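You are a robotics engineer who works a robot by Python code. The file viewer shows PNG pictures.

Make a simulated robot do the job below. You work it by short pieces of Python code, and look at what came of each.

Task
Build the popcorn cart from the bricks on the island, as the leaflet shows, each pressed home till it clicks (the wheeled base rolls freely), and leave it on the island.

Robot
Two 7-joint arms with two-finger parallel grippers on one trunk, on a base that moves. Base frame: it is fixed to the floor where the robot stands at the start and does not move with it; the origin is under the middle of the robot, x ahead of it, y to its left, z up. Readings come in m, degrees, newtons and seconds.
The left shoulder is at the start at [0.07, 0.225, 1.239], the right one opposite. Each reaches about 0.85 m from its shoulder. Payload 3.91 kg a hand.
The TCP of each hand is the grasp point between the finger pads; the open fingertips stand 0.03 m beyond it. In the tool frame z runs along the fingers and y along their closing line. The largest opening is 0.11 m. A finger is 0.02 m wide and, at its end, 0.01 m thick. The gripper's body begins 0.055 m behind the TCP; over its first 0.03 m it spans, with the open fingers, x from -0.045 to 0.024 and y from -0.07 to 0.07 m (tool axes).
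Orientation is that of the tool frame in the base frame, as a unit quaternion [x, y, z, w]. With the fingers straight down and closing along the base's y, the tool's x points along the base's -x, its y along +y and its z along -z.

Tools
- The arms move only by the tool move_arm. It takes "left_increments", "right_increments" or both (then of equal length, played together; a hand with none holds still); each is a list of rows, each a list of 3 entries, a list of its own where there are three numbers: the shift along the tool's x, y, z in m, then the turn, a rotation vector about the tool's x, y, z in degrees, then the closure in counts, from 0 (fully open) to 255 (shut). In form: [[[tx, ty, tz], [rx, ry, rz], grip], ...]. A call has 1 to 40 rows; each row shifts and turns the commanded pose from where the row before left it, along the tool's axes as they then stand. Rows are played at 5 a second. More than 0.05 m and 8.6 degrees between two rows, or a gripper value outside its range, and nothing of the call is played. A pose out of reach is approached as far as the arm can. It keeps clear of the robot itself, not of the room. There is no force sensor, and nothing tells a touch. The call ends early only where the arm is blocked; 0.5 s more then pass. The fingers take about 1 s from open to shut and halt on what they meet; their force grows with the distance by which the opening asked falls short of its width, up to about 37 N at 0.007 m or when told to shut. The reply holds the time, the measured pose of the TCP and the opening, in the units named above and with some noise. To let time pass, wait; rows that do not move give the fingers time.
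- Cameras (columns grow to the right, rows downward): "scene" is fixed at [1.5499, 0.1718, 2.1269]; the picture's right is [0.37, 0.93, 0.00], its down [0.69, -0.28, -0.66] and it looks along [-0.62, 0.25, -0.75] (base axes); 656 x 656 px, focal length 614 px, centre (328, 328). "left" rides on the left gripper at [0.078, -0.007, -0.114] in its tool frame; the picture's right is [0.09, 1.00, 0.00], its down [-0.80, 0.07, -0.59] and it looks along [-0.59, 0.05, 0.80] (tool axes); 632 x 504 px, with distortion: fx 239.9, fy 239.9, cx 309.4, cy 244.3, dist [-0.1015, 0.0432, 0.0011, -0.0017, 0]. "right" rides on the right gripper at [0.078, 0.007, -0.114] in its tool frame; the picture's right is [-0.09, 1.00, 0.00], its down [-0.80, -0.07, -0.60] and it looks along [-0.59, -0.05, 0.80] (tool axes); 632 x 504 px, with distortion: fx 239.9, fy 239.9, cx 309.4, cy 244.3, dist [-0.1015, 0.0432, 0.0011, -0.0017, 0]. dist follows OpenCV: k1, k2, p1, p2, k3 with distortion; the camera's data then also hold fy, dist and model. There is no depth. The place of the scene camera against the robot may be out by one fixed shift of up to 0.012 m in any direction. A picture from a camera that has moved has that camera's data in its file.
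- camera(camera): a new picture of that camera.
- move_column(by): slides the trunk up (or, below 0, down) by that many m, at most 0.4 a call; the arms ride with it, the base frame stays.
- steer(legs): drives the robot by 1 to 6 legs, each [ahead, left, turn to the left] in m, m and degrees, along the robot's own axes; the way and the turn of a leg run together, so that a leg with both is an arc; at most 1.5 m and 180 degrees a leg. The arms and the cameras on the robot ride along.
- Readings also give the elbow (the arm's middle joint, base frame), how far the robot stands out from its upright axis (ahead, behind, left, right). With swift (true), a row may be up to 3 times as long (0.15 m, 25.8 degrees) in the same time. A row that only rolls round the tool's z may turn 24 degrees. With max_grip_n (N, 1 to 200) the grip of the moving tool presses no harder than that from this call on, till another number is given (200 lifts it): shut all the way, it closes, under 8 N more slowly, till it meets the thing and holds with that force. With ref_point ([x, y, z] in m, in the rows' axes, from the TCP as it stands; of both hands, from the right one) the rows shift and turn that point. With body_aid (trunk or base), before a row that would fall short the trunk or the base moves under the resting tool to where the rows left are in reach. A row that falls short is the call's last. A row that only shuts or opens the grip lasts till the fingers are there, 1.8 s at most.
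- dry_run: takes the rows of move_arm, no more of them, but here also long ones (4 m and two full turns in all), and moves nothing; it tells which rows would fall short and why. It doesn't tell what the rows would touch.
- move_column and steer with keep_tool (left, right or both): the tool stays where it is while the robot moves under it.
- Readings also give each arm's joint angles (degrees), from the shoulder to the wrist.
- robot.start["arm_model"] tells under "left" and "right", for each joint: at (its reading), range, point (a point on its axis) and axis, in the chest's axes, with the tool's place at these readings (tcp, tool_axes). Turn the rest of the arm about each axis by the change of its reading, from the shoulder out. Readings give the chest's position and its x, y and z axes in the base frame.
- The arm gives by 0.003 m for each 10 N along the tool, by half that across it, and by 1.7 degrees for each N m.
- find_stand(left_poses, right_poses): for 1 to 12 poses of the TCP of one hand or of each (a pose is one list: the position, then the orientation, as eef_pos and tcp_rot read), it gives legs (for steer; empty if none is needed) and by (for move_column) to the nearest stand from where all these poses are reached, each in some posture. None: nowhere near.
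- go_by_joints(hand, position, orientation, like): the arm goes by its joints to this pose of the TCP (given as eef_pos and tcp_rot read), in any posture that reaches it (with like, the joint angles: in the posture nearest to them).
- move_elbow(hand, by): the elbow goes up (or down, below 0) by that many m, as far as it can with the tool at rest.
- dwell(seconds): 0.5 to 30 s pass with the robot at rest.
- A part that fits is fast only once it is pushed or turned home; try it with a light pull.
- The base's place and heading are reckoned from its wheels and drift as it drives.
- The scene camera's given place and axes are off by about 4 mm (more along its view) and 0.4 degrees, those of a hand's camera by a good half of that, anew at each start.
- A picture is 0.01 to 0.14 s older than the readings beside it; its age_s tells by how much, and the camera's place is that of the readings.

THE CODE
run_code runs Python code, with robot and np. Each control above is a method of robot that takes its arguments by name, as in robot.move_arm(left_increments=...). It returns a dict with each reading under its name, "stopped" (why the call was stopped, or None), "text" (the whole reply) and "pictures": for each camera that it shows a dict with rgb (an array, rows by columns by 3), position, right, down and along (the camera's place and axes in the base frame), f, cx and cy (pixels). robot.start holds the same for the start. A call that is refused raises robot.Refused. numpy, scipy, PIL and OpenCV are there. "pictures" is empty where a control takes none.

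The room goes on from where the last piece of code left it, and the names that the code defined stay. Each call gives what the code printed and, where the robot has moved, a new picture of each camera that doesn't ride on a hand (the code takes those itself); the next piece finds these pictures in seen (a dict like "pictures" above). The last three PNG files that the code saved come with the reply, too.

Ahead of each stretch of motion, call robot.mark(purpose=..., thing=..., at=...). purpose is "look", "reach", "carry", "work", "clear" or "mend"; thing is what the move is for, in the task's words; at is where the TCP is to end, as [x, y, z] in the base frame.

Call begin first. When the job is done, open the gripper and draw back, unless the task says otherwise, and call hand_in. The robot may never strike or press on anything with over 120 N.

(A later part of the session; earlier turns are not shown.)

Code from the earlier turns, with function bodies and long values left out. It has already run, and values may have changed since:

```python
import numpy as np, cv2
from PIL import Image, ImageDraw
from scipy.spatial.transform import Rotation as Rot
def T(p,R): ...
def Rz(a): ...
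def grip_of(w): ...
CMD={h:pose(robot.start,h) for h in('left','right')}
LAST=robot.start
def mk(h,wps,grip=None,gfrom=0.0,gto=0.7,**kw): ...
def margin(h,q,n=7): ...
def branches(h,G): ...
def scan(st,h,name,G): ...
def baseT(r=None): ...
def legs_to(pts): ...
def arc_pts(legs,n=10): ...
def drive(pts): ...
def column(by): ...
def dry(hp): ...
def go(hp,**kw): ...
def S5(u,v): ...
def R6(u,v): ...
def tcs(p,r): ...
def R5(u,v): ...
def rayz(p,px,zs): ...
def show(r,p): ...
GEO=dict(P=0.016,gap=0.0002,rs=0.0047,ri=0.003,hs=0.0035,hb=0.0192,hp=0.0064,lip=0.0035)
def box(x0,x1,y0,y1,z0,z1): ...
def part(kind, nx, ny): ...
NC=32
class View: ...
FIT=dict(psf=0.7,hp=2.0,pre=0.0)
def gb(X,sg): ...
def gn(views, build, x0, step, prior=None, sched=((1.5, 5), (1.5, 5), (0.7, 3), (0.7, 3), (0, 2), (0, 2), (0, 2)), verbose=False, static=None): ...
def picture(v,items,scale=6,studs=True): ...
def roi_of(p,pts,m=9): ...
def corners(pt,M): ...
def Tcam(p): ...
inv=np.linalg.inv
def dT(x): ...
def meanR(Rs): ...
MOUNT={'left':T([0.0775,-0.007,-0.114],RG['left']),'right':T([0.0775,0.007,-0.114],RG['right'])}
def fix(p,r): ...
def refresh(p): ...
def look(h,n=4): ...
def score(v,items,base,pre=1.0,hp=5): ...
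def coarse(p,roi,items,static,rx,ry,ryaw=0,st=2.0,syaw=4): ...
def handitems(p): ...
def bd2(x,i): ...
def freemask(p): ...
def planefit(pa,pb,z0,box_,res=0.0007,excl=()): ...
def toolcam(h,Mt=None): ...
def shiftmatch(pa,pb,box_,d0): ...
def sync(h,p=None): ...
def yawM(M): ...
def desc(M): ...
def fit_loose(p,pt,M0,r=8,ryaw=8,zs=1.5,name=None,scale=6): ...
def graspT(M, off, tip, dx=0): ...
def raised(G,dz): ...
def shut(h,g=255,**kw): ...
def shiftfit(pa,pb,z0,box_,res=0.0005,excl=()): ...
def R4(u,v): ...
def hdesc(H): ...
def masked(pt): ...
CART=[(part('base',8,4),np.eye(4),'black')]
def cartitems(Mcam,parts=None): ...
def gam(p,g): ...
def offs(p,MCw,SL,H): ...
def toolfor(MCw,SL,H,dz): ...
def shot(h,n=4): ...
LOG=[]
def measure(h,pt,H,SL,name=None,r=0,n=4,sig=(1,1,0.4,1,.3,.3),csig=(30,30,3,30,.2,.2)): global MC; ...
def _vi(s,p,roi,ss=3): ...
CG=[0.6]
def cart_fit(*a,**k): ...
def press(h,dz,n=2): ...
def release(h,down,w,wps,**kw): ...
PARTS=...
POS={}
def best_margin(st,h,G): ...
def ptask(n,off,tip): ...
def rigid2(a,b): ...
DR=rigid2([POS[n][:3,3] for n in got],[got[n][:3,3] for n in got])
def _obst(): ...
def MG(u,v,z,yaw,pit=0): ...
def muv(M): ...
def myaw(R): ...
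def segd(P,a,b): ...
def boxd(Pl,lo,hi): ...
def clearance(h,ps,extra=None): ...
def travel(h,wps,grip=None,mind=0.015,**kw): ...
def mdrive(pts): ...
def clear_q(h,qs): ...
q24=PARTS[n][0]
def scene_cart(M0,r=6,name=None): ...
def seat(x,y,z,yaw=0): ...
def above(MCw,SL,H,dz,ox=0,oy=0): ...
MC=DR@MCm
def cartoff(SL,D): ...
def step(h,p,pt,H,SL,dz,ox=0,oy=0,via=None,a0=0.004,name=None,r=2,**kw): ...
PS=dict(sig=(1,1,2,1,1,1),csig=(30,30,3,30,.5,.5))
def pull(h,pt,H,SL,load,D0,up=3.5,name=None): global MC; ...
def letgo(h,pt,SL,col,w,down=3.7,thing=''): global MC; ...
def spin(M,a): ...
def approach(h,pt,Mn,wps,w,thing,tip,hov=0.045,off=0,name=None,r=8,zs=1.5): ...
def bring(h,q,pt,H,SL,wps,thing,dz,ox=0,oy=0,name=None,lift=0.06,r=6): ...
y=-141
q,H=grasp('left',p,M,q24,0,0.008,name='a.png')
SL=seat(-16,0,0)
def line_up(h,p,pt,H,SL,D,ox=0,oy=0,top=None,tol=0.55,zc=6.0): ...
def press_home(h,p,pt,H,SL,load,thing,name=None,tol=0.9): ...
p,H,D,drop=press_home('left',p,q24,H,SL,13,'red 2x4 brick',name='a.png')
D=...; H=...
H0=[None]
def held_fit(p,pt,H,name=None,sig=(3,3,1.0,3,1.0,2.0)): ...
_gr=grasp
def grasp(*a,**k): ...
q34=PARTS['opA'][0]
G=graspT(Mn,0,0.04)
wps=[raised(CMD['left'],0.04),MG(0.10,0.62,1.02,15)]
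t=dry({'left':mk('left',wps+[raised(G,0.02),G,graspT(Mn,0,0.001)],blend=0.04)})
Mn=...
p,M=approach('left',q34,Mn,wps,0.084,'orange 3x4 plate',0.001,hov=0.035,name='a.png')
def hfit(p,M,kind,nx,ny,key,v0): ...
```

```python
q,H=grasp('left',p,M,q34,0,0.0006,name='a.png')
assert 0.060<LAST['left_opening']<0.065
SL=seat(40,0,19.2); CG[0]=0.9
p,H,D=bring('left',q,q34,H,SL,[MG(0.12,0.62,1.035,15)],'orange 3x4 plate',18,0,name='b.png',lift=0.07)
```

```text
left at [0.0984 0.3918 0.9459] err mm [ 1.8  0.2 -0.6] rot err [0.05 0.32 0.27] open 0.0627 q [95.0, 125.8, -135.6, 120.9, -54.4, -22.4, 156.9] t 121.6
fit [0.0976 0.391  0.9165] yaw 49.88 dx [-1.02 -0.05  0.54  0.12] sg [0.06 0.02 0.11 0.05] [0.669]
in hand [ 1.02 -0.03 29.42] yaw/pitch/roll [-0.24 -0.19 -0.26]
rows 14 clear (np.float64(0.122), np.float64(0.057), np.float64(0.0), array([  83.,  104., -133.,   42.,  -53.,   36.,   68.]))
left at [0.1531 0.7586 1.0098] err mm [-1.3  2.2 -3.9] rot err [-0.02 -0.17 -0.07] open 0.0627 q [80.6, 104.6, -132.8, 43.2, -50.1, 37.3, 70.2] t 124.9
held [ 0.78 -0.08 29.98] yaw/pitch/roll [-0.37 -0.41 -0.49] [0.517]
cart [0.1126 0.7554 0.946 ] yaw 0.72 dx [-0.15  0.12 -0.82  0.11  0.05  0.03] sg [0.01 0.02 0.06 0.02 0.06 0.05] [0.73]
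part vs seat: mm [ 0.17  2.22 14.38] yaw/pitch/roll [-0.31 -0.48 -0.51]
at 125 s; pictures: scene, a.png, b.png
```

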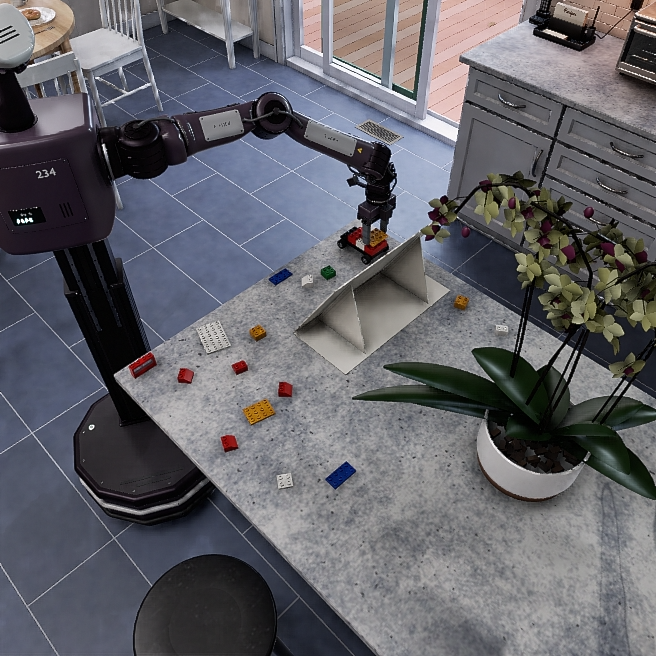

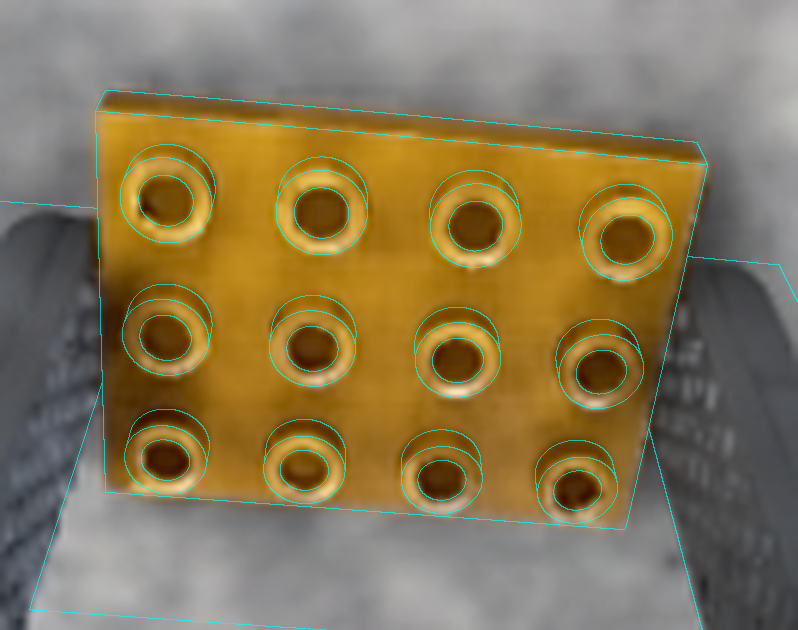

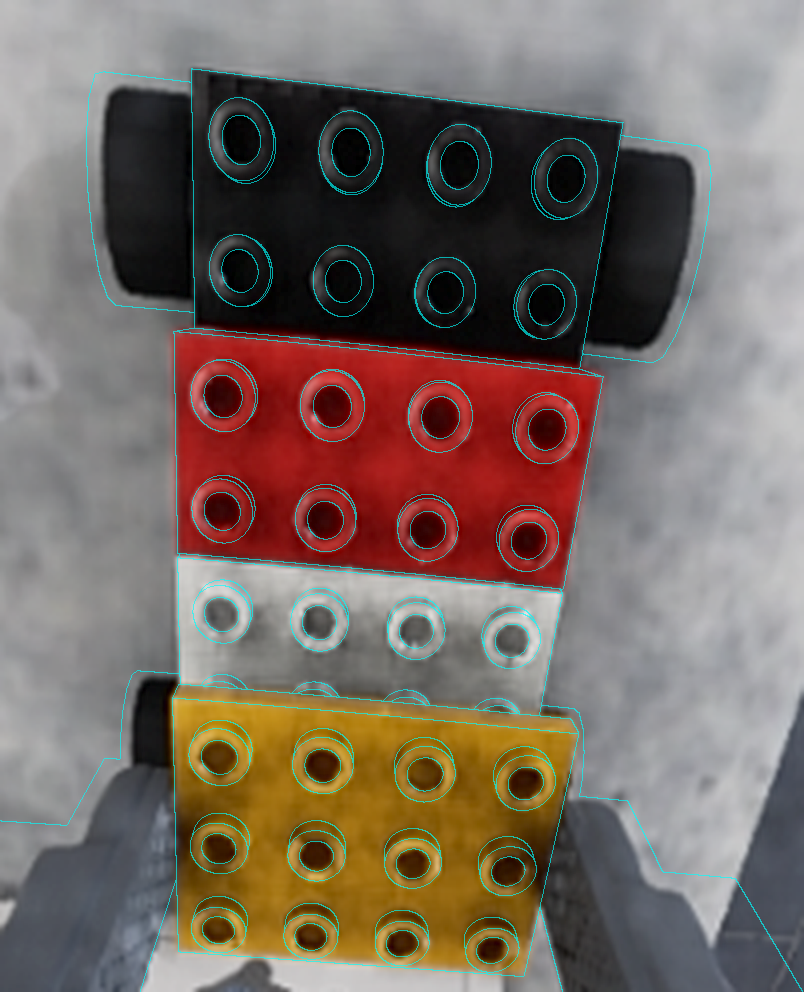

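```python
p,H,D=line_up('left',p,q34,H,SL,D)
p,H,D,drop=press_home('left',p,q34,H,SL,14,'orange 3x4 plate',name='a.png')
```

```text
held [ 0.75 -0.09 30.  ] yaw/pitch/roll [-0.41 -0.44 -0.54] [0.551]
cart [0.1123 0.7552 0.946 ] yaw 0.79 dx [-0.25 -0.2  -0.02  0.07  0.17  0.02] sg [0.01 0.02 0.06 0.02 0.06 0.05] [0.743]
part vs seat: mm [-1.33 -0.71  7.41] yaw/pitch/roll [-0.48  0.09 -0.5 ]
   move error [-1.33 -0.71  1.41] dq [ 0.7 -0.1 -1.4  1.1  0.8 -1.   1.1]
held [ 0.77 -0.08 29.96] yaw/pitch/roll [-0.37 -0.48 -0.46] [0.532]
cart [0.1143 0.7554 0.946 ] yaw 0.76 dx [ 1.99  0.21  0.01 -0.02  0.04  0.01] sg [0.01 0.02 0.06 0.02 0.06 0.05] [0.733]
part vs seat: mm [-0.04 -0.51  6.33] yaw/pitch/roll [0.12 0.14 0.29]
   move error [-0.04 -0.51  0.33] dq [ 0.2  0.1  0.3  0.4 -0.1 -1.2  0.6]
held [ 0.69 -0.08 30.06] yaw/pitch/roll [-0.39 -0.75 -0.51] [0.553]
cart [0.1126 0.7547 0.9481] yaw 1.03 dx [-1.65 -0.74  2.08  0.27 -0.02 -0.03] sg [0.01 0.02 0.05 0.02 0.05 0.04] [0.771]
part vs seat: mm [-0.01 -0.1   3.33] yaw/pitch/roll [-0.17 -0.37 -0.06]
   move error [-0.01 -0.1   2.83] dq [ 1.3 -0.6 -3.  -0.8  1.9  1.7  1.2]
left at [0.1525 0.756  0.9958] err mm [-2.4 -0.9 14.4] rot err [ 0.18 -0.24  0.11] open 0.0627 q [85.6, 102.3, -143.8, 42.2, -43.3, 39.5, 76.3] t 129.3
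held [ 0.94 -0.1  28.78] yaw/pitch/roll [-0.37 -0.3  -1.07] [0.614]
cart [0.112  0.7554 0.9471] yaw 1.21 dx [-0.63  0.77 -1.    0.17  0.09 -0.  ] sg [0.01 0.02 0.05 0.02 0.06 0.04] [0.755]
part vs seat: mm [-0.26 -0.15  0.51] yaw/pitch/roll [-0.2  -0.19 -0.54]
DROP mm 2.82
at 129 s; pictures: scene, a.png
```

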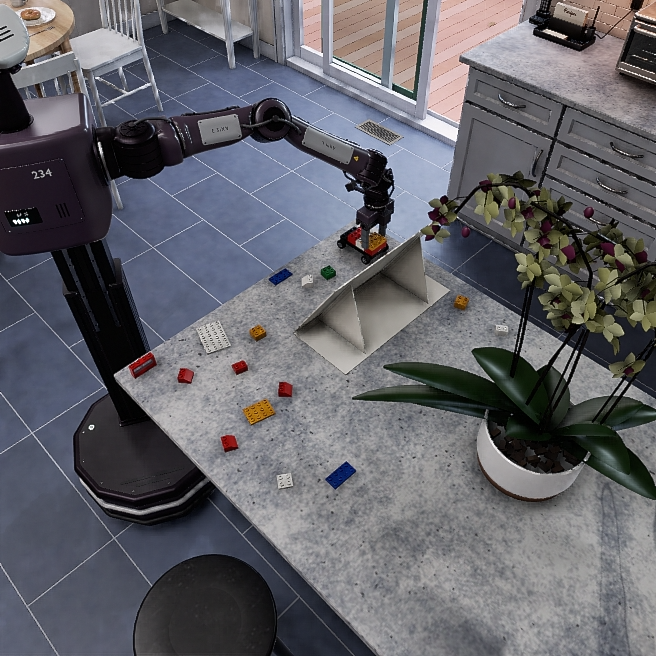

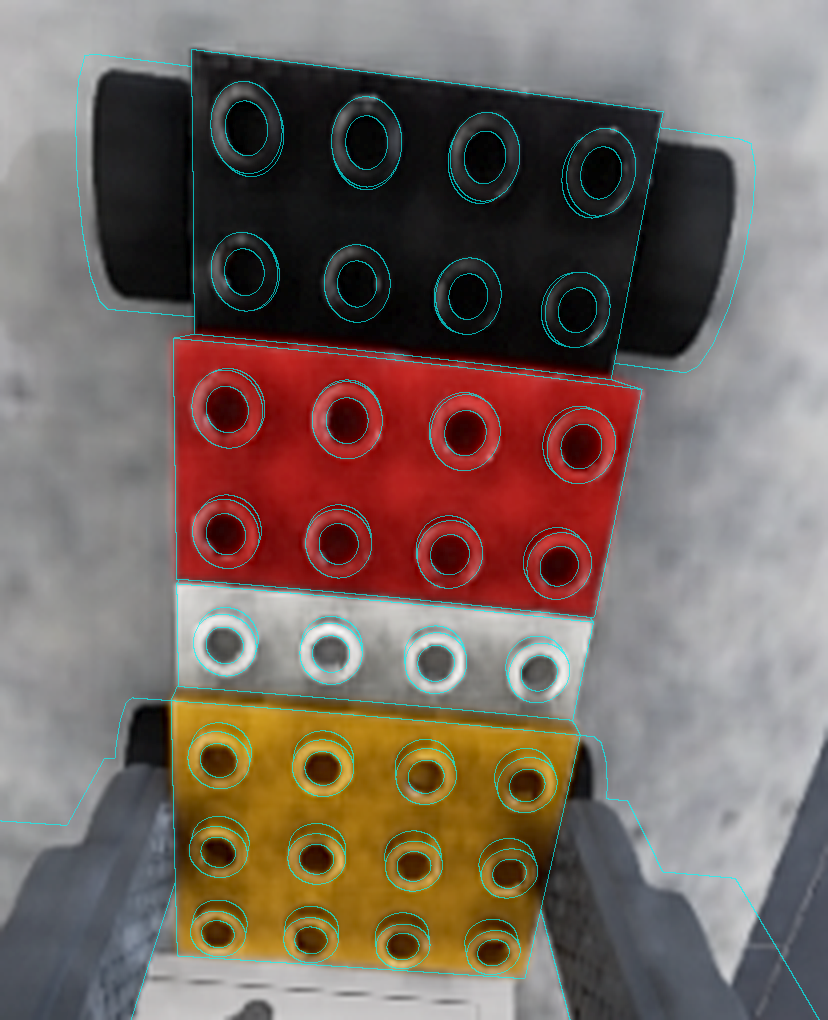

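```python
ok,p,H,D=pull('left',q34,H,SL,14,D,up=3.0); assert ok
p=letgo('left',q34,SL,'orange',0.084,down=3.6,thing='orange 3x4 plate')
def part_check(p,k):
    # fit one placed part by itself against the rest of the cart
    pt,S,_=CART[k]; Ci=inv(Tcam(p)); rest=[c for i,c in enumerate(CART) if i!=k]
    FIT['gam']=1.0; v=View(p,roi_of(p,np.concatenate([corners(a,MC@M) for a,M,_ in CART])),ss=2)
    bd=lambda x,i=0:cartitems(Ci@MC@dT(x[:4]),rest+[(pt,S@dT(x[4:]),'')])
    x,sg,info=gn([v],bd,[0]*8,[.2,.2,.4,.2]*2,static=lambda i:handitems(p),sched=((0,2),)*4); FIT['gam']=1.4; print('placed part off its seat',np.round(x[4:],2),info)
part_check(p,-1+len(CART))
Mn=DR@POS['opB']
p,M=approach('left',q34,Mn,[raised(CMD['left'],0.04),MG(0.125,0.62,1.03,-2),MG(0.15,0.36,1.025,-8)],0.084,'orange 3x4 plate',0.001,hov=0.035)
q,H=grasp('left',p,M,q34,0,0.0013)
assert 0.060<LAST['left_opening']<0.065
SL=seat(-8,0,19.2)
p,H,D=bring('left',q,q34,H,SL,[MG(0.15,0.36,1.035,-6),MG(0.11,0.62,1.04,0)],'orange 3x4 plate',22,-2,name='b.png',lift=0.07)
```

```text
left at [0.1532 0.7543 1.    ] err mm [-1.1 -2.2  1.6] rot err [ 0.16 -0.12  0.22] open 0.0627 q [81.9, 104.6, -135.1, 44.8, -48.1, 35.9, 72.7] t 130.6
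held [ 0.91 -0.11 28.87] yaw/pitch/roll [-0.38 -0.2  -1.09] [0.593]
cart [0.1125 0.7536 0.9514] yaw 1.20 dx [ 0.48 -1.89  1.27 -0.   -0.17  0.21] sg [0.01 0.02 0.05 0.02 0.05 0.04] [0.762]
part vs seat: mm [-0.23 -0.15  0.5 ] yaw/pitch/roll [-0.22 -0.08 -0.63]
HOLDS
cart [0.1128 0.7536 0.9466] yaw 1.01 dx [ 0.25 -0.01 -0.09 -0.19 -0.2  -0.4 ] sg [0.01 0.02 0.03 0.02 0.05 0.03] [0.724]
placed part off its seat [-0.01 -0.05 -0.   -0.04] [0.723]
rows 21 clear (np.float64(0.113), np.float64(0.036), np.float64(0.0), array([  84.,   57., -111.,   86.,  -64.,   -2.,  133.]))
left at [0.3422 0.1588 0.9767] err mm [ 0.4  2.1 -3. ] rot err [ 0.24 -0.1   0.2 ] open 0.0839 q [81.1, 58.7, -106.8, 87.3, -65.3, -3.6, 131.9] t 137.3
fit [0.3403 0.1564 0.9156] yaw -14.45 dx [-0.57 -0.83  0.92 -0.  ] sg [0.05 0.02 0.11 0.05] [0.765]
left at [0.3389 0.1564 0.9474] err mm [-1.2 -0.5  0.5] rot err [0.11 0.01 0.08] open 0.0627 q [77.4, 56.5, -107.2, 84.3, -61.8, -4.3, 131.2] t 139.8
fit [0.3403 0.1561 0.9156] yaw -14.41 dx [ 1.42 -0.07 -0.01  0.04] sg [0.06 0.03 0.11 0.05] [0.705]
in hand [-1.42 -0.07 31.79] yaw/pitch/roll [-0.   -0.06 -0.13]
rows 21 clear (np.float64(0.118), np.float64(0.043), np.float64(0.0), array([  80.,  116., -124.,   52.,  -56.,   29.,   63.]))
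left at [0.1027 0.754  1.0202] err mm [1.5 1.1 0.7] rot err [ 0.04 -0.23  0.13] open 0.0627 q [77.5, 116.6, -121.9, 54.7, -54.9, 28.5, 64.5] t 145.1
held [-1.57 -0.06 31.98] yaw/pitch/roll [-0.1  -0.47 -0.33] [0.585]
cart [0.113  0.7546 0.9477] yaw 1.07 dx [ 0.28  1.01  1.06  0.06  0.23 -0.13] sg [0.03 0.04 0.06 0.04 0.1  0.1 ] [0.669]
part vs seat: mm [-0.1  -0.43 21.45] yaw/pitch/roll [-0.11 -0.55 -0.46]
at 145 s; pictures: scene, b.png
```

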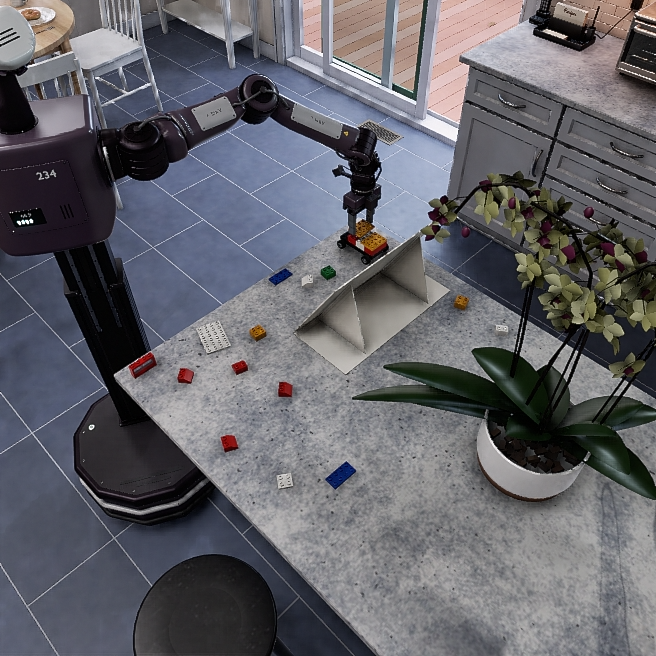

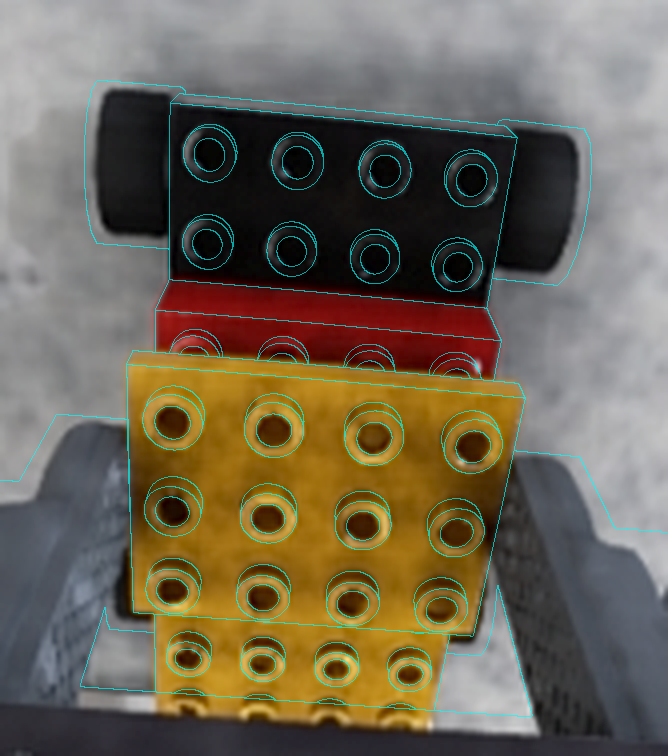

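```python
p,H,D=step('left',p,q34,H,SL,6.0,-1.3,0,a0=0.006)
p,H,D=line_up('left',p,q34,H,SL,D,ox=-1,zc=5.0) if not(-0.7<D[0,3]*1e3<0.1 and abs(D[1,3])<0.00055) else (p,H,D)
p,H,D,drop=press_home('left',p,q34,H,SL,14,'orange 3x4 plate',name='a.png')
if drop>2.3: ok,p,H,D=pull('left',q34,H,SL,14,D,up=3.0)
```

```text
held [-1.59 -0.05 32.04] yaw/pitch/roll [-0.04 -0.38 -0.32] [0.662]
cart [0.1132 0.7545 0.9469] yaw 1.19 dx [ 0.2  -0.08 -0.82  0.11  0.04  0.16] sg [0.03 0.04 0.05 0.04 0.09 0.08] [0.697]
part vs seat: mm [-0.35  0.71  5.95] yaw/pitch/roll [-0.2   0.26  0.09]
   move error [ 0.95  0.71 -0.05] dq [ 2.5 -1.7 -4.6 -1.4  2.  -0.1  1.3]
held [-1.68 -0.05 32.14] yaw/pitch/roll [-0.03 -0.46 -0.26] [0.661]
cart [0.1128 0.7546 0.9476] yaw 1.22 dx [-0.39  0.1   0.73  0.03 -0.11  0.02] sg [0.03 0.04 0.06 0.05 0.09 0.09] [0.7]
part vs seat: mm [-0.74 -0.43  5.03] yaw/pitch/roll [-0.13 -0.07 -0.15]
   move error [-0.64 -0.43  0.03] dq [ 0.3  0.1 -0.3  0.   0.2  0.3 -0.1]
held [-1.62 -0.05 32.04] yaw/pitch/roll [-0.04 -0.47 -0.25] [0.645]
cart [0.1137 0.7545 0.9462] yaw 1.09 dx [ 0.89 -0.07 -1.35 -0.12 -0.02 -0.02] sg [0.03 0.03 0.05 0.05 0.09 0.09] [0.719]
part vs seat: mm [-0.59 -0.67  4.47] yaw/pitch/roll [-0.05 -0.01  0.06]
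   move error [-0.49 -0.67 -0.53] dq [ 0.2 -0.1 -0.2 -0.1  0.1  0.1  0.1]
held [-1.59 -0.05 32.01] yaw/pitch/roll [-0.02 -0.45 -0.21] [0.656]
cart [0.1126 0.7546 0.9465] yaw 1.15 dx [-1.17  0.06  0.31  0.05 -0.15 -0.25] sg [0.03 0.04 0.06 0.05 0.09 0.1 ] [0.689]
part vs seat: mm [-0.08  0.49  4.64] yaw/pitch/roll [-0.07  0.11  0.11]
   move error [ 0.02  0.49 -0.36] dq [ 0.  -0.3 -0.3 -0.6  0.1  0.4 -0.1]
held [-1.72 -0.07 32.18] yaw/pitch/roll [-0.13 -0.68 -0.47] [0.653]
cart [0.1139 0.7542 0.9474] yaw 1.13 dx [ 1.32 -0.36  0.85 -0.02  0.01 -0.1 ] sg [0.03 0.04 0.06 0.04 0.1  0.09] [0.729]
part vs seat: mm [ 0.14 -0.    3.72] yaw/pitch/roll [ 0.05 -0.13  0.15]
   move error [ 0.14 -0.    3.22] dq [ 0.4  0.  -0.3  0.1  0.2 -0.4  0.4]
left at [0.1017 0.754  0.997 ] err mm [-0.7 -0.8 13.3] rot err [0.88 0.12 0.22] open 0.0628 q [82.7, 114.0, -130.3, 51.8, -50.8, 29.0, 66.7] t 149.6
held [-1.74 -0.08 29.97] yaw/pitch/roll [-0.11 -1.62 -1.18] [0.638]
cart [0.1118 0.7545 0.9472] yaw 1.25 dx [-2.06  0.33 -0.18  0.13 -0.09 -0.09] sg [0.03 0.03 0.05 0.05 0.09 0.1 ] [0.709]
part vs seat: mm [ 0.12 -0.04  0.77] yaw/pitch/roll [-0.03 -1.29 -0.05]
DROP mm 2.96
left at [0.1032 0.7527 1.0021] err mm [ 1.2 -1.4  1.4] rot err [0.13 0.31 0.09] open 0.0627 q [80.4, 114.9, -126.9, 53.5, -52.5, 28.4, 66.3] t 150.9
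held [-1.73 -0.15 29.98] yaw/pitch/roll [-0.15 -1.61 -1.36] [0.634]
cart [0.113  0.7528 0.9522] yaw 1.35 dx [ 1.18 -1.81  1.98  0.1  -0.32  0.37] sg [0.03 0.04 0.06 0.04 0.1  0.09] [0.7]
part vs seat: mm [ 0.11 -0.    0.79] yaw/pitch/roll [-0.17 -1.22 -0.46]
HOLDS
at 151 s; pictures: scene, a.png
```

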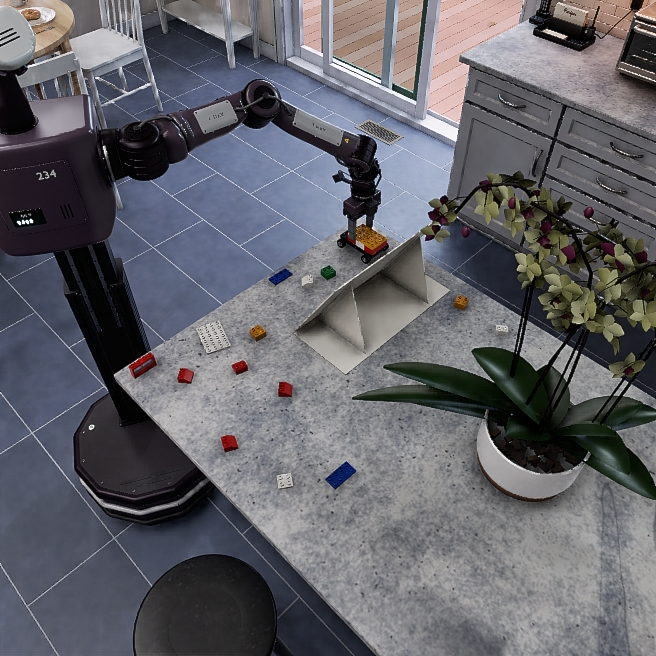

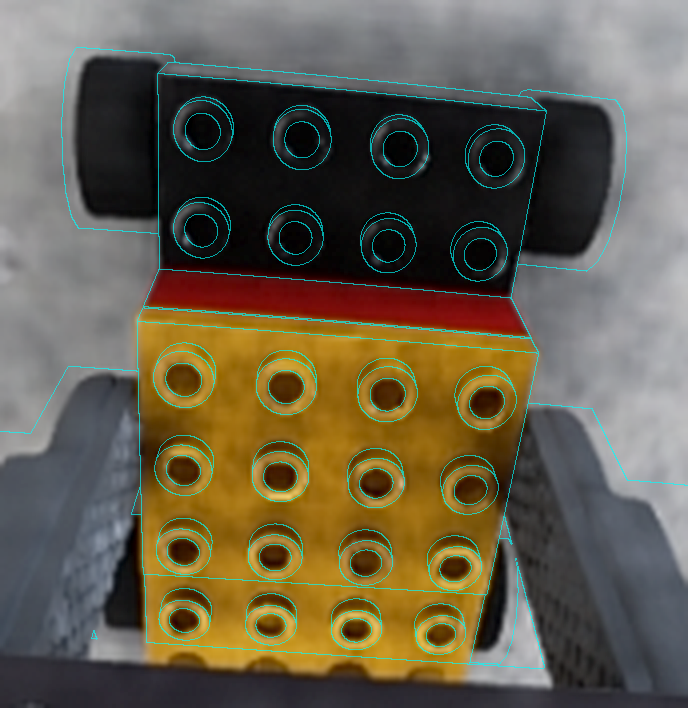

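```python
p=letgo('left',q34,SL,'orange',0.084,down=3.6,thing='orange 3x4 plate'); part_check(p,len(CART)-1)
qb=PARTS['blA'][0]; Mn=DR@POS['blA']
p,M=approach('left',qb,Mn,[raised(CMD['left'],0.035),MG(0.07,0.64,1.025,0)],0.084,'blue 2x4 plate',0.001,hov=0.035)
q,H=grasp('left',p,M,qb,0,0.001,name='a.png')
assert 0.060<LAST['left_opening']<0.065
SL=seat(-48,0,0)
p,H,D=bring('left',q,qb,H,SL,[MG(0.045,0.64,1.025,0)],'blue 2x4 plate',42,-6,name='b.png',lift=0.06)
```

```text
cart [0.1138 0.7548 0.9471] yaw 0.64 dx [ 0.85  1.99  0.42 -0.71 -0.2  -0.57] sg [0.03 0.04 0.06 0.03 0.07 0.05] [0.693]
placed part off its seat [-0.21  0.01  0.81  0.03] [0.711]
rows 11 clear (np.float64(0.163), np.float64(0.107), np.float64(0.0), array([  80.,  143., -123.,  118.,  -51.,  -10.,   86.]))
left at [0.03   0.4955 0.9789] err mm [-1.6 -1.  -0.8] rot err [0.45 0.09 0.08] open 0.0838 q [58.9, 133.1, -122.0, 120.2, -31.8, -5.3, 94.8] t 154.8
fit [0.0314 0.4981 0.9142] yaw -0.66 dx [-0.46  2.28 -0.48  0.14] sg [0.07 0.03 0.15 0.08] [0.673]
left at [0.0337 0.4975 0.9462] err mm [2.3 0.2 1. ] rot err [-0.11 -0.02 -0.06] open 0.0629 q [62.2, 127.1, -128.5, 114.8, -27.5, -5.4, 94.8] t 157.9
fit [0.033  0.4974 0.9142] yaw -0.56 dx [-0.64  0.    0.03  0.11] sg [0.08 0.04 0.14 0.07] [0.665]
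in hand [ 0.64  0.   31.96] yaw/pitch/roll [0.22 0.03 0.19]
rows 11 clear (np.float64(0.198), np.float64(0.152), np.float64(0.0), array([  61.,  118., -127.,   64.,  -33.,   37.,   79.]))
left at [0.0589 0.7567 1.0199] err mm [-1.6  1.7 -0.6] rot err [-0.04  0.32  0.25] open 0.0629 q [59.4, 118.8, -126.2, 64.7, -31.9, 36.7, 79.8] t 160.6
held [ 0.56  0.   32.1 ] yaw/pitch/roll [ 0.13 -0.03  0.06] [0.463]
cart [0.1135 0.7556 0.9486] yaw 0.98 dx [-0.29  0.82  1.53  0.34 -0.06 -0.2 ] sg [0.11 0.08 0.12 0.09 0.12 0.14] [0.725]
part vs seat: mm [-6.41  1.69 39.9 ] yaw/pitch/roll [-0.06  0.36 -0.05]
at 161 s; pictures: scene, a.png, b.png
```

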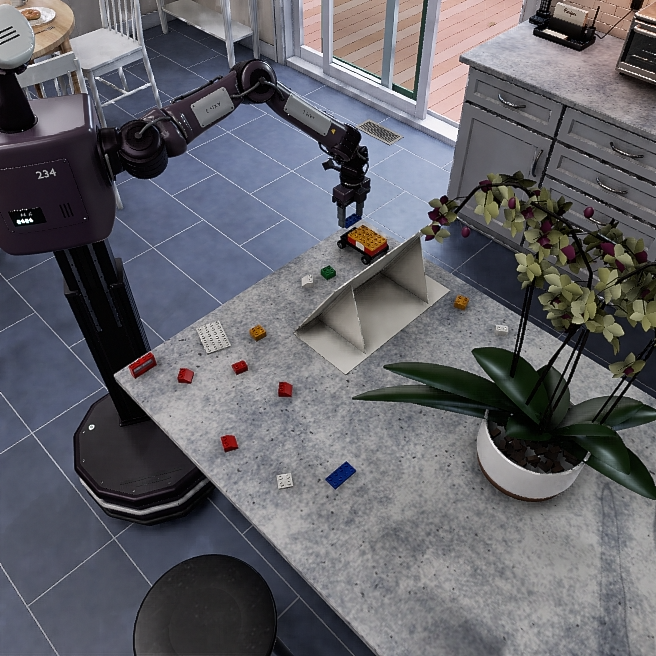

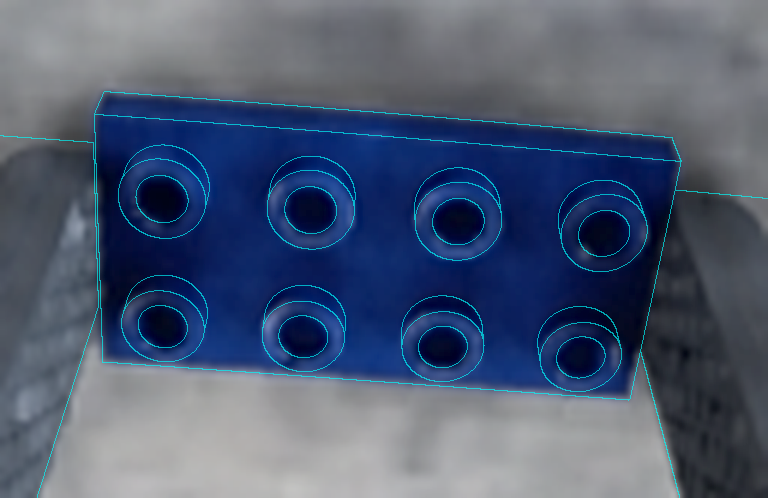

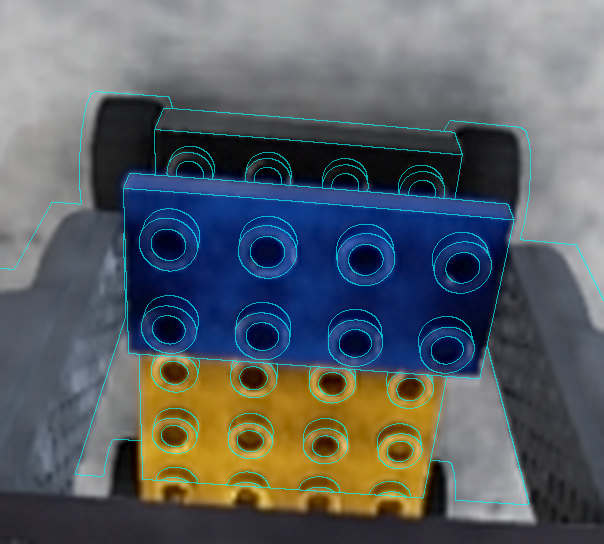

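```python
p,H,D=line_up('left',p,qb,H,SL,D,ox=-2.2,top=32,tol=0.8)
p,H,D,drop=press_home('left',p,qb,H,SL,13,'blue 2x4 plate',name='a.png')
if drop>2.3: ok,p,H,D=pull('left',qb,H,SL,13,D,up=3.0)
```

```text
held [ 0.65  0.03 31.93] yaw/pitch/roll [0.15 0.03 0.14] [0.688]
cart [0.1133 0.7542 0.9483] yaw 0.57 dx [-0.2  -1.38 -0.39 -0.4   0.02 -0.18] sg [0.1  0.08 0.14 0.08 0.11 0.14] [0.734]
part vs seat: mm [-1.83 -1.58  9.73] yaw/pitch/roll [ 0.27 -0.   -0.02]
   move error [ 0.37 -1.58  0.23] dq [ 6.8 -3.  -7.8 -2.7  3.2 -1.1  1.7]
held [ 0.62  0.01 32.03] yaw/pitch/roll [ 0.11 -0.01  0.08] [0.655]
cart [0.1132 0.7547 0.9474] yaw 0.70 dx [-0.08  0.47 -0.83  0.13  0.03 -0.14] sg [0.08 0.08 0.13 0.07 0.1  0.13] [0.758]
part vs seat: mm [-0.1   0.26  7.36] yaw/pitch/roll [-0.44  0.16 -0.17]
   move error [0.   0.26 1.36] dq [ 0.8 -0.8 -1.2 -1.2  0.5  0.7 -0.1]
held [ 0.27  0.01 32.48] yaw/pitch/roll [ 0.08 -0.53  0.08] [0.615]
cart [0.1145 0.755  0.9481] yaw 0.81 dx [ 1.22  0.31  0.62  0.1  -0.05 -1.79] sg [0.08 0.07 0.14 0.08 0.11 0.14] [0.734]
part vs seat: mm [-0.85  0.11  4.12] yaw/pitch/roll [-0.01  1.44  0.08]
   move error [-0.85  0.11  3.62] dq [ 1.5 -0.6 -1.7 -0.9  0.3  0.   0.6]
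left at [0.0634 0.7544 0.9769] err mm [-1.8 -0.5 11.4] rot err [ 0.43 -0.06  0.19] open 0.063 q [71.6, 113.7, -140.6, 58.3, -26.4, 36.5, 82.6] t 165.2
held [ 0.35 -0.03 30.72] yaw/pitch/roll [-0.05  1.2  -0.31] [0.578]
cart [0.1129 0.7551 0.9485] yaw 0.84 dx [-1.55  0.15  0.51  0.02  0.07 -0.55] sg [0.07 0.08 0.13 0.08 0.13 0.13] [0.767]
part vs seat: mm [-1.07 -0.    0.63] yaw/pitch/roll [ 0.05  3.16 -0.11]
DROP mm 3.49
left at [0.0644 0.755  0.9817] err mm [-1.1  0.4  0.2] rot err [-0.05 -0.03  0.19] open 0.0629 q [68.6, 114.8, -137.0, 60.2, -27.6, 36.3, 82.0] t 166.9
held [ 0.39 -0.01 30.69] yaw/pitch/roll [ 0.04  1.29 -0.22] [0.626]
cart [0.1138 0.7555 0.9532] yaw 0.89 dx [ 1.01  0.33  1.7   0.06 -0.25 -0.02] sg [0.07 0.06 0.16 0.07 0.11 0.14] [0.769]
part vs seat: mm [-1.19 -0.    0.72] yaw/pitch/roll [-0.11  3.61 -0.29]
HOLDS
at 167 s; pictures: scene, a.png
```

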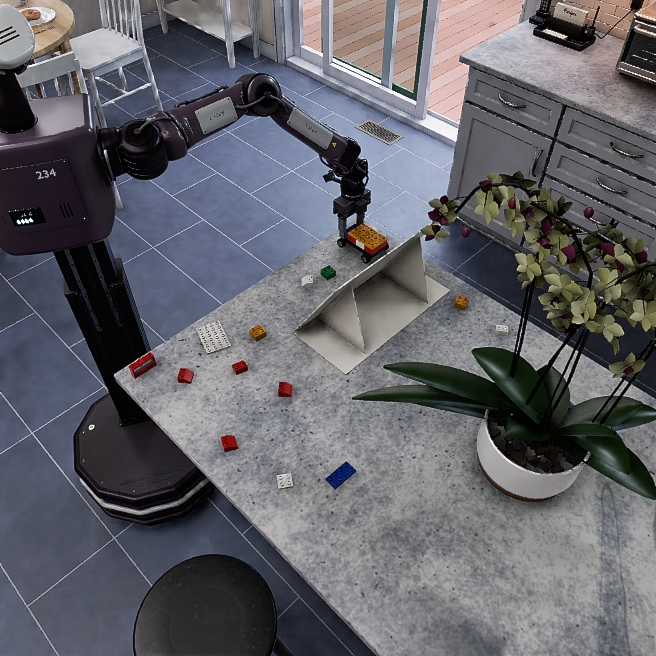

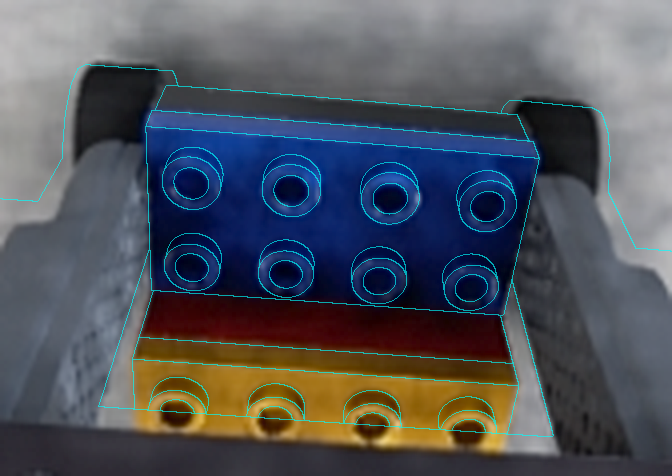

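```python
def level(M): return T(M[:3,3],Rz(yawM(M)))
p=letgo('left',qb,SL,'blue',0.084,down=3.6,thing='blue 2x4 plate')
pp=[l for l in LOG if l['h']=='left'][-6]
def hb_fit(p,M,held,parts):
    Ci=inv(Tcam(p)); S=handitems(p)+([(masked(held[0]),inv(MOUNT[p['hand']])@held[1],0)] if held else [])
    def bd(x,i): GEO['hbase']=x[4]*1e-3; return cartitems(Ci@level(M)@dT(x[:4]),[(part('base',8,4),np.eye(4),'')]+parts[1:])
    FIT['gam']=0.8; v=View(p,roi_of(p,np.concatenate([corners(a,M@m) for a,m,_ in parts])),ss=3)
    r=gn([v],bd,[0,0,0,0,14],[.2,.2,.4,.2,.4],static=lambda i:S,sched=((0.7,3),)*2+((0,2),)*5); FIT['gam']=1.4; return r
print(hb_fit(pp['p'],pp['MC'],(qb,pp['H']),CART[:-1])); r=hb_fit(p,MC,None,CART); print(r)
```

```text
cart [0.1131 0.7557 0.9473] yaw 0.41 dx [-0.73  0.26  0.63 -0.48 -0.25 -0.41] sg [0.07 0.06 0.14 0.06 0.1  0.13] [0.637]
(array([-0.4299,  0.1804, -0.0564,  0.0089, 10.2987]), array([0.1   , 0.0492, 0.1464, 0.0802, 0.4809]), [0.729])
(array([-0.1967,  0.1363, -0.1774,  0.1271,  9.9452]), array([0.0574, 0.0408, 0.089 , 0.0506, 0.1511]), [0.689])
at 168 s; pictures: scene
```

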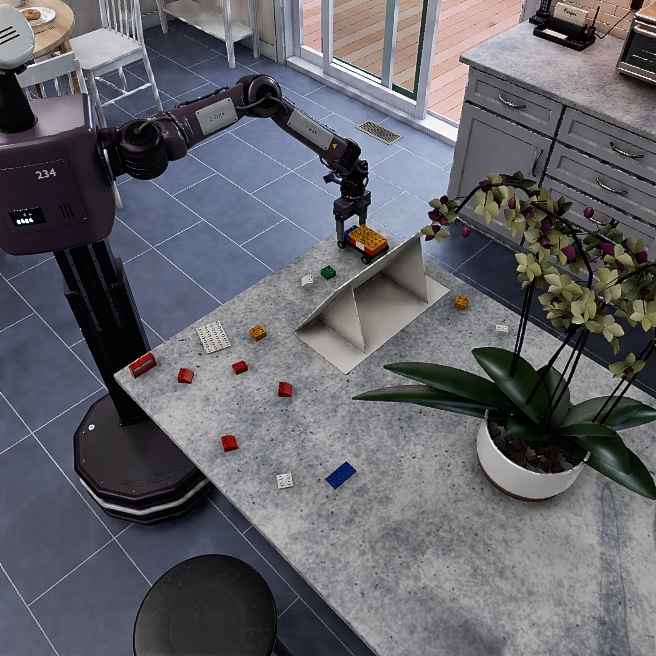

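```python
GEO['hbase']=0.0098; CART[0]=(part('base',8,4),np.eye(4),'black')
MC=cart_fit(p,level(MC),sig=(30,30,3,30,.2,.2)); part_check(p,len(CART)-1)
def measure(h,pt,H,SL,name=None,r=0,n=4,sig=(1,1,0.4,1,.3,.3),csig=(30,30,3,30,.2,.2)):
    global MC
    p=look(h,n); p['r']=LAST; H=held_fit(p,pt,H,sig=sig); MC=cart_fit(p,level(MC),(pt,H),sig=csig,name=name,r=r); D=offs(p,MC,SL,H)
    LOG.append(dict(h=h,p=p,MC=MC.copy(),H=H,D=D,cmd=CMD[h].copy())); return p,H,D
PS=dict(sig=(1,1,2,1,1,1),csig=(30,30,3,30,.25,.25))
def cart_fit(p,M0,held=None,r=0,ryaw=0,sig=(30,30,2,30,0.15,0.15),name=None,scale=4,ss=2,sched=None):
    FIT['gam']=CG[0]
    try:
        Ci=inv(Tcam(p)); bd=lambda x,i=0:cartitems(Ci@M0@dT(x))
        S=handitems(p)+([(masked(held[0]),inv(MOUNT[p['hand']])@held[1],0)] if held else []); x0=[0,0,0,0]
        pts=np.concatenate([corners(pt,M0@M) for pt,M,_ in CART]); roi=np.array(roi_of(p,pts,9+1.3*r)); roi[3]=min(roi[3],275)
        if r>0: s,x0=coarse(p,roi,bd,S,r,r,ryaw,syaw=3)
        v=View(p,roi,ss=ss); kw=dict(sched=sched) if sched else {}
        x,sg,info=gn([v],bd,list(x0)+[0,0],[.2,.2,.4,.2,.4,.3],prior=([0]*6,sig),static=lambda i:S,**kw)
        M=M0@dT(x); print('cart',desc(M),'dx',np.round(x,1),info)
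        if name: Image.fromarray(picture(v,handitems(p)+([(held[0],inv(MOUNT[p['hand']])@held[1],2+NC*40)] if held else [])+bd(x),scale)).save(name)
        return M
    finally: FIT['gam']=1.4
q22=PARTS['o22A'][0]; Mn=DR@POS['o22A']
p,M=approach('left',q22,Mn,[raised(CMD['left'],0.05),MG(0.09,0.60,1.03,-2),MG(0.135,0.42,1.025,-6)],0.054,'orange 2x2 brick',0.008,hov=0.045)
q,H=grasp('left',p,M,q22,0,0.008,name='a.png')
SL=seat(16,0,25.6)
p,H,D=bring('left',q,q22,H,SL,[MG(0.125,0.60,1.045,0)],'orange 2x2 brick',18,0,name='b.png',lift=0.06)
```

```text
cart [0.1128 0.7557 0.9471] yaw 0.36 dx [-0.23 -0.02 -0.23 -0.06 -0.26  0.09] sg [0.05 0.05 0.11 0.06 0.09 0.1 ] [0.691]
placed part off its seat [ 0.12  0.02 -0.03 -0.08] [0.695]
rows 16 clear (np.float64(0.125), np.float64(0.05), np.float64(0.0), array([ 56., 101., -95., 126., -55., -16., 132.]))
left at [0.1561 0.3095 0.9881] err mm [ 0.8  0.4 -1.6] rot err [ 0.29  0.39 -0.1 ] open 0.0538 q [54.4, 101.4, -93.4, 126.4, -54.2, -16.0, 132.2] t 172.5
fit [0.1545 0.3102 0.916 ] yaw -6.80 dx [-0.78  0.67  1.34 -1.64] sg [0.18 0.06 0.4  0.21] [0.564]
left at [0.1559 0.3101 0.954 ] err mm [ 1.4  0.4 -0. ] rot err [0.11 0.02 0.15] open 0.0304 q [51.1, 97.0, -96.6, 121.9, -47.5, -18.1, 128.7] t 174.9
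fit [0.1555 0.3101 0.9163] yaw -6.34 dx [-0.39 -0.13  0.3   0.46] sg [0.19 0.08 0.34 0.24] [0.401]
in hand [ 0.39 -0.13 37.66] yaw/pitch/roll [ 0.22 -0.03 -0.12]
rows 15 clear (np.float64(0.113), np.float64(0.037), np.float64(0.0), array([  54.,  109., -119.,   55.,  -35.,   42.,   83.]))
left at [0.1285 0.7585 1.0255] err mm [-1.7  1.8 -2.8] rot err [-0.27 -0.15 -0.17] open 0.0304 q [55.7, 109.6, -120.3, 55.7, -35.9, 40.9, 81.7] t 179.0
held [ 0.34 -0.02 37.48] yaw/pitch/roll [ 0.35 -0.34 -0.13] [0.44]
cart [0.1142 0.7562 0.9466] yaw 0.62 dx [ 1.4  0.5 -0.5  0.3 -0.1 -0.2] [0.724]
part vs seat: mm [-1.92  1.77 15.73] yaw/pitch/roll [-0.34 -0.01 -0.56]
at 179 s; pictures: scene, a.png, b.png
```

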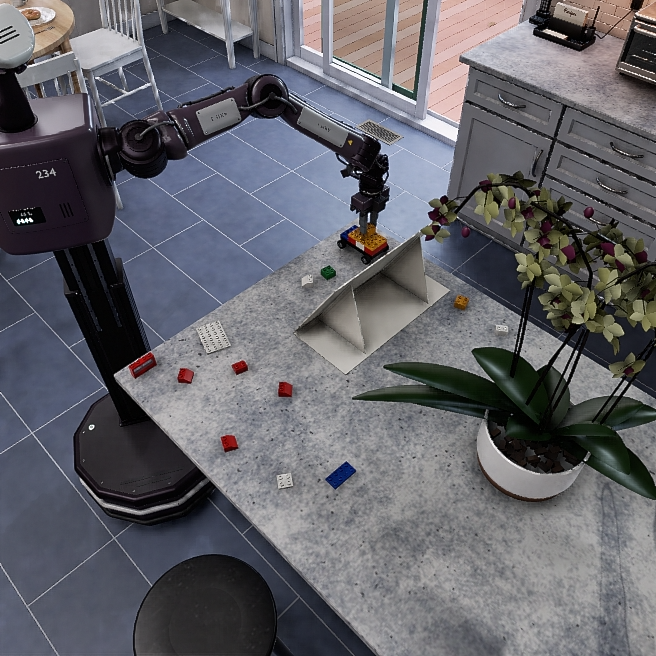

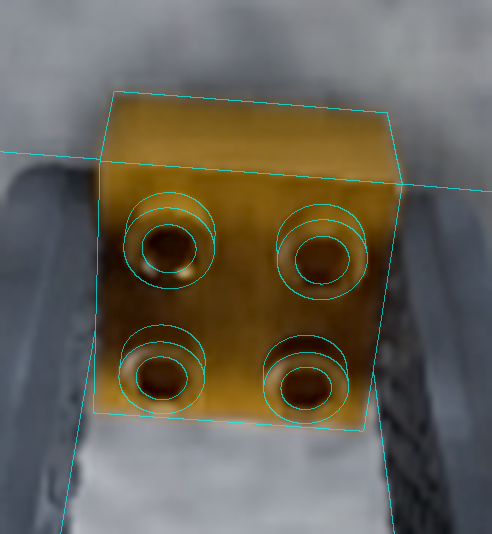

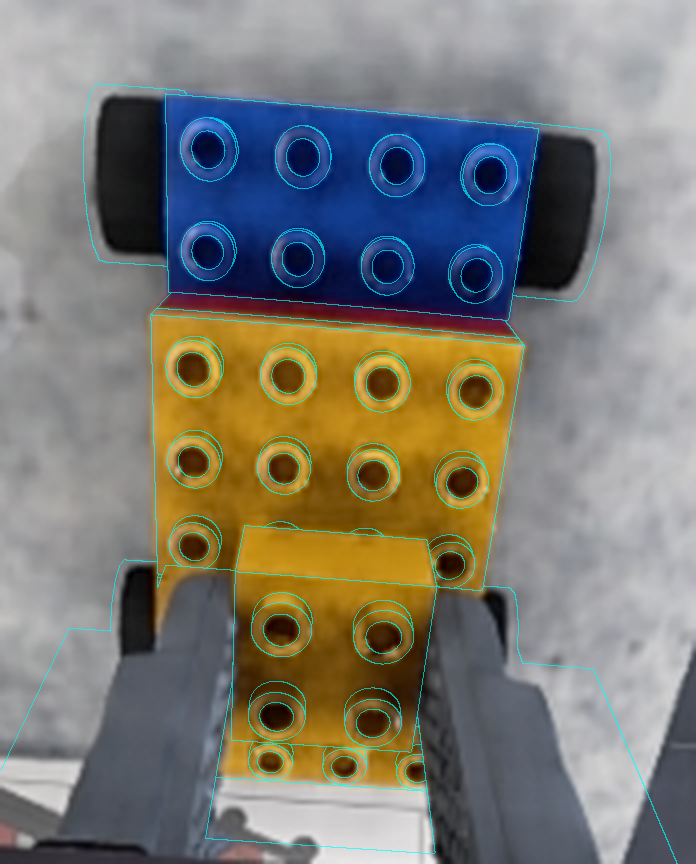

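```python
def seat_part(h,p,pt,H,SL,load,thing,name=None,maxload=16,up=3.0,tol=0.9):
    p,H,D,drop=press_home(h,p,pt,H,SL,load,thing,name=name,tol=tol)
    while drop<2.0 and load<maxload:
        z=D[2,3]; press(h,0.004,n=2); load+=4; p,H,D=measure(h,pt,H,SL,r=2,name=name,**PS); drop+=(z-D[2,3])*1e3; print('load',load,'DROP',round(drop,2))
    ok=False
    if drop>=2.0: ok,p,H,D=pull(h,pt,H,SL,load,D,up=up)
    return ok,p,H,D,load
p,H,D=line_up('left',p,q22,H,SL,D,tol=0.85)
ok,p,H,D,load=seat_part('left',p,q22,H,SL,7,'orange 2x2 brick',name='a.png')
```

```text
held [ 0.21 -0.05 37.6 ] yaw/pitch/roll [-0.07 -0.39 -0.14] [0.465]
cart [0.114  0.7553 0.9463] yaw 0.61 dx [-0.3 -0.9 -0.3 -0.   0.1 -0.2] [0.705]
part vs seat: mm [ 0.65 -1.26  5.71] yaw/pitch/roll [-0.26 -0.32 -0.27]
   move error [ 0.65 -1.26 -0.29] dq [ 1.9 -0.6 -2.   0.4  1.2 -1.3  1.5]
held [ 0.26 -0.07 37.51] yaw/pitch/roll [ 0.14 -0.41 -0.16] [0.526]
cart [0.1144 0.7549 0.9459] yaw 0.63 dx [ 0.4 -0.5 -0.5  0.   0.  -0.1] [0.723]
part vs seat: mm [-0.52 -0.22  5.97] yaw/pitch/roll [-0.1  -0.04 -0.03]
   move error [-0.52 -0.22 -0.03] dq [-0.4 -0.2  0.1 -0.1 -0.2 -0.2  0. ]
held [ 0.32 -0.27 36.98] yaw/pitch/roll [-0.17 -0.92 -0.59] [0.479]
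cart [0.1118 0.7562 0.9471] yaw 0.61 dx [-2.6  1.3  1.2 -0.  -0.1 -0.2] [0.729]
part vs seat: mm [-0.4  -0.25  4.57] yaw/pitch/roll [-0.19 -0.43  0.12]
   move error [-0.4  -0.25  4.07] dq [ 0.8 -0.5 -1.2 -0.5  0.5 -0.2  0.6]
left at [0.1274 0.7543 1.0108] err mm [-2.8 -1.9  8.8] rot err [0.69 0.07 0.29] open 0.0304 q [58.7, 108.0, -124.6, 55.2, -33.6, 39.0, 84.4] t 182.4
held [ 0.06 -0.23 37.36] yaw/pitch/roll [-0.27 -1.02 -0.51] [0.397]
cart [0.1113 0.7547 0.9466] yaw 0.65 dx [-0.6 -1.5 -0.5  0.   0.1  0.1] [0.728]
part vs seat: mm [-0.11 -0.18  1.25] yaw/pitch/roll [-0.11 -0.83  0.29]
DROP mm 3.32
left at [0.1303 0.7562 1.0137] err mm [-0.9  0.9  1.7] rot err [0.44 0.13 0.18] open 0.0304 q [57.5, 108.6, -122.6, 55.9, -34.7, 38.8, 83.7] t 183.7
held [ 0.04 -0.07 37.37] yaw/pitch/roll [-0.03 -1.07 -0.21] [0.395]
cart [0.1142 0.7565 0.9496] yaw 0.71 dx [ 2.9  1.7  0.   0.1  0.3 -0.2] [0.726]
part vs seat: mm [-0.06  0.01  1.04] yaw/pitch/roll [ 0.   -0.64  0.18]
HOLDS
at 184 s; pictures: scene, a.png
```

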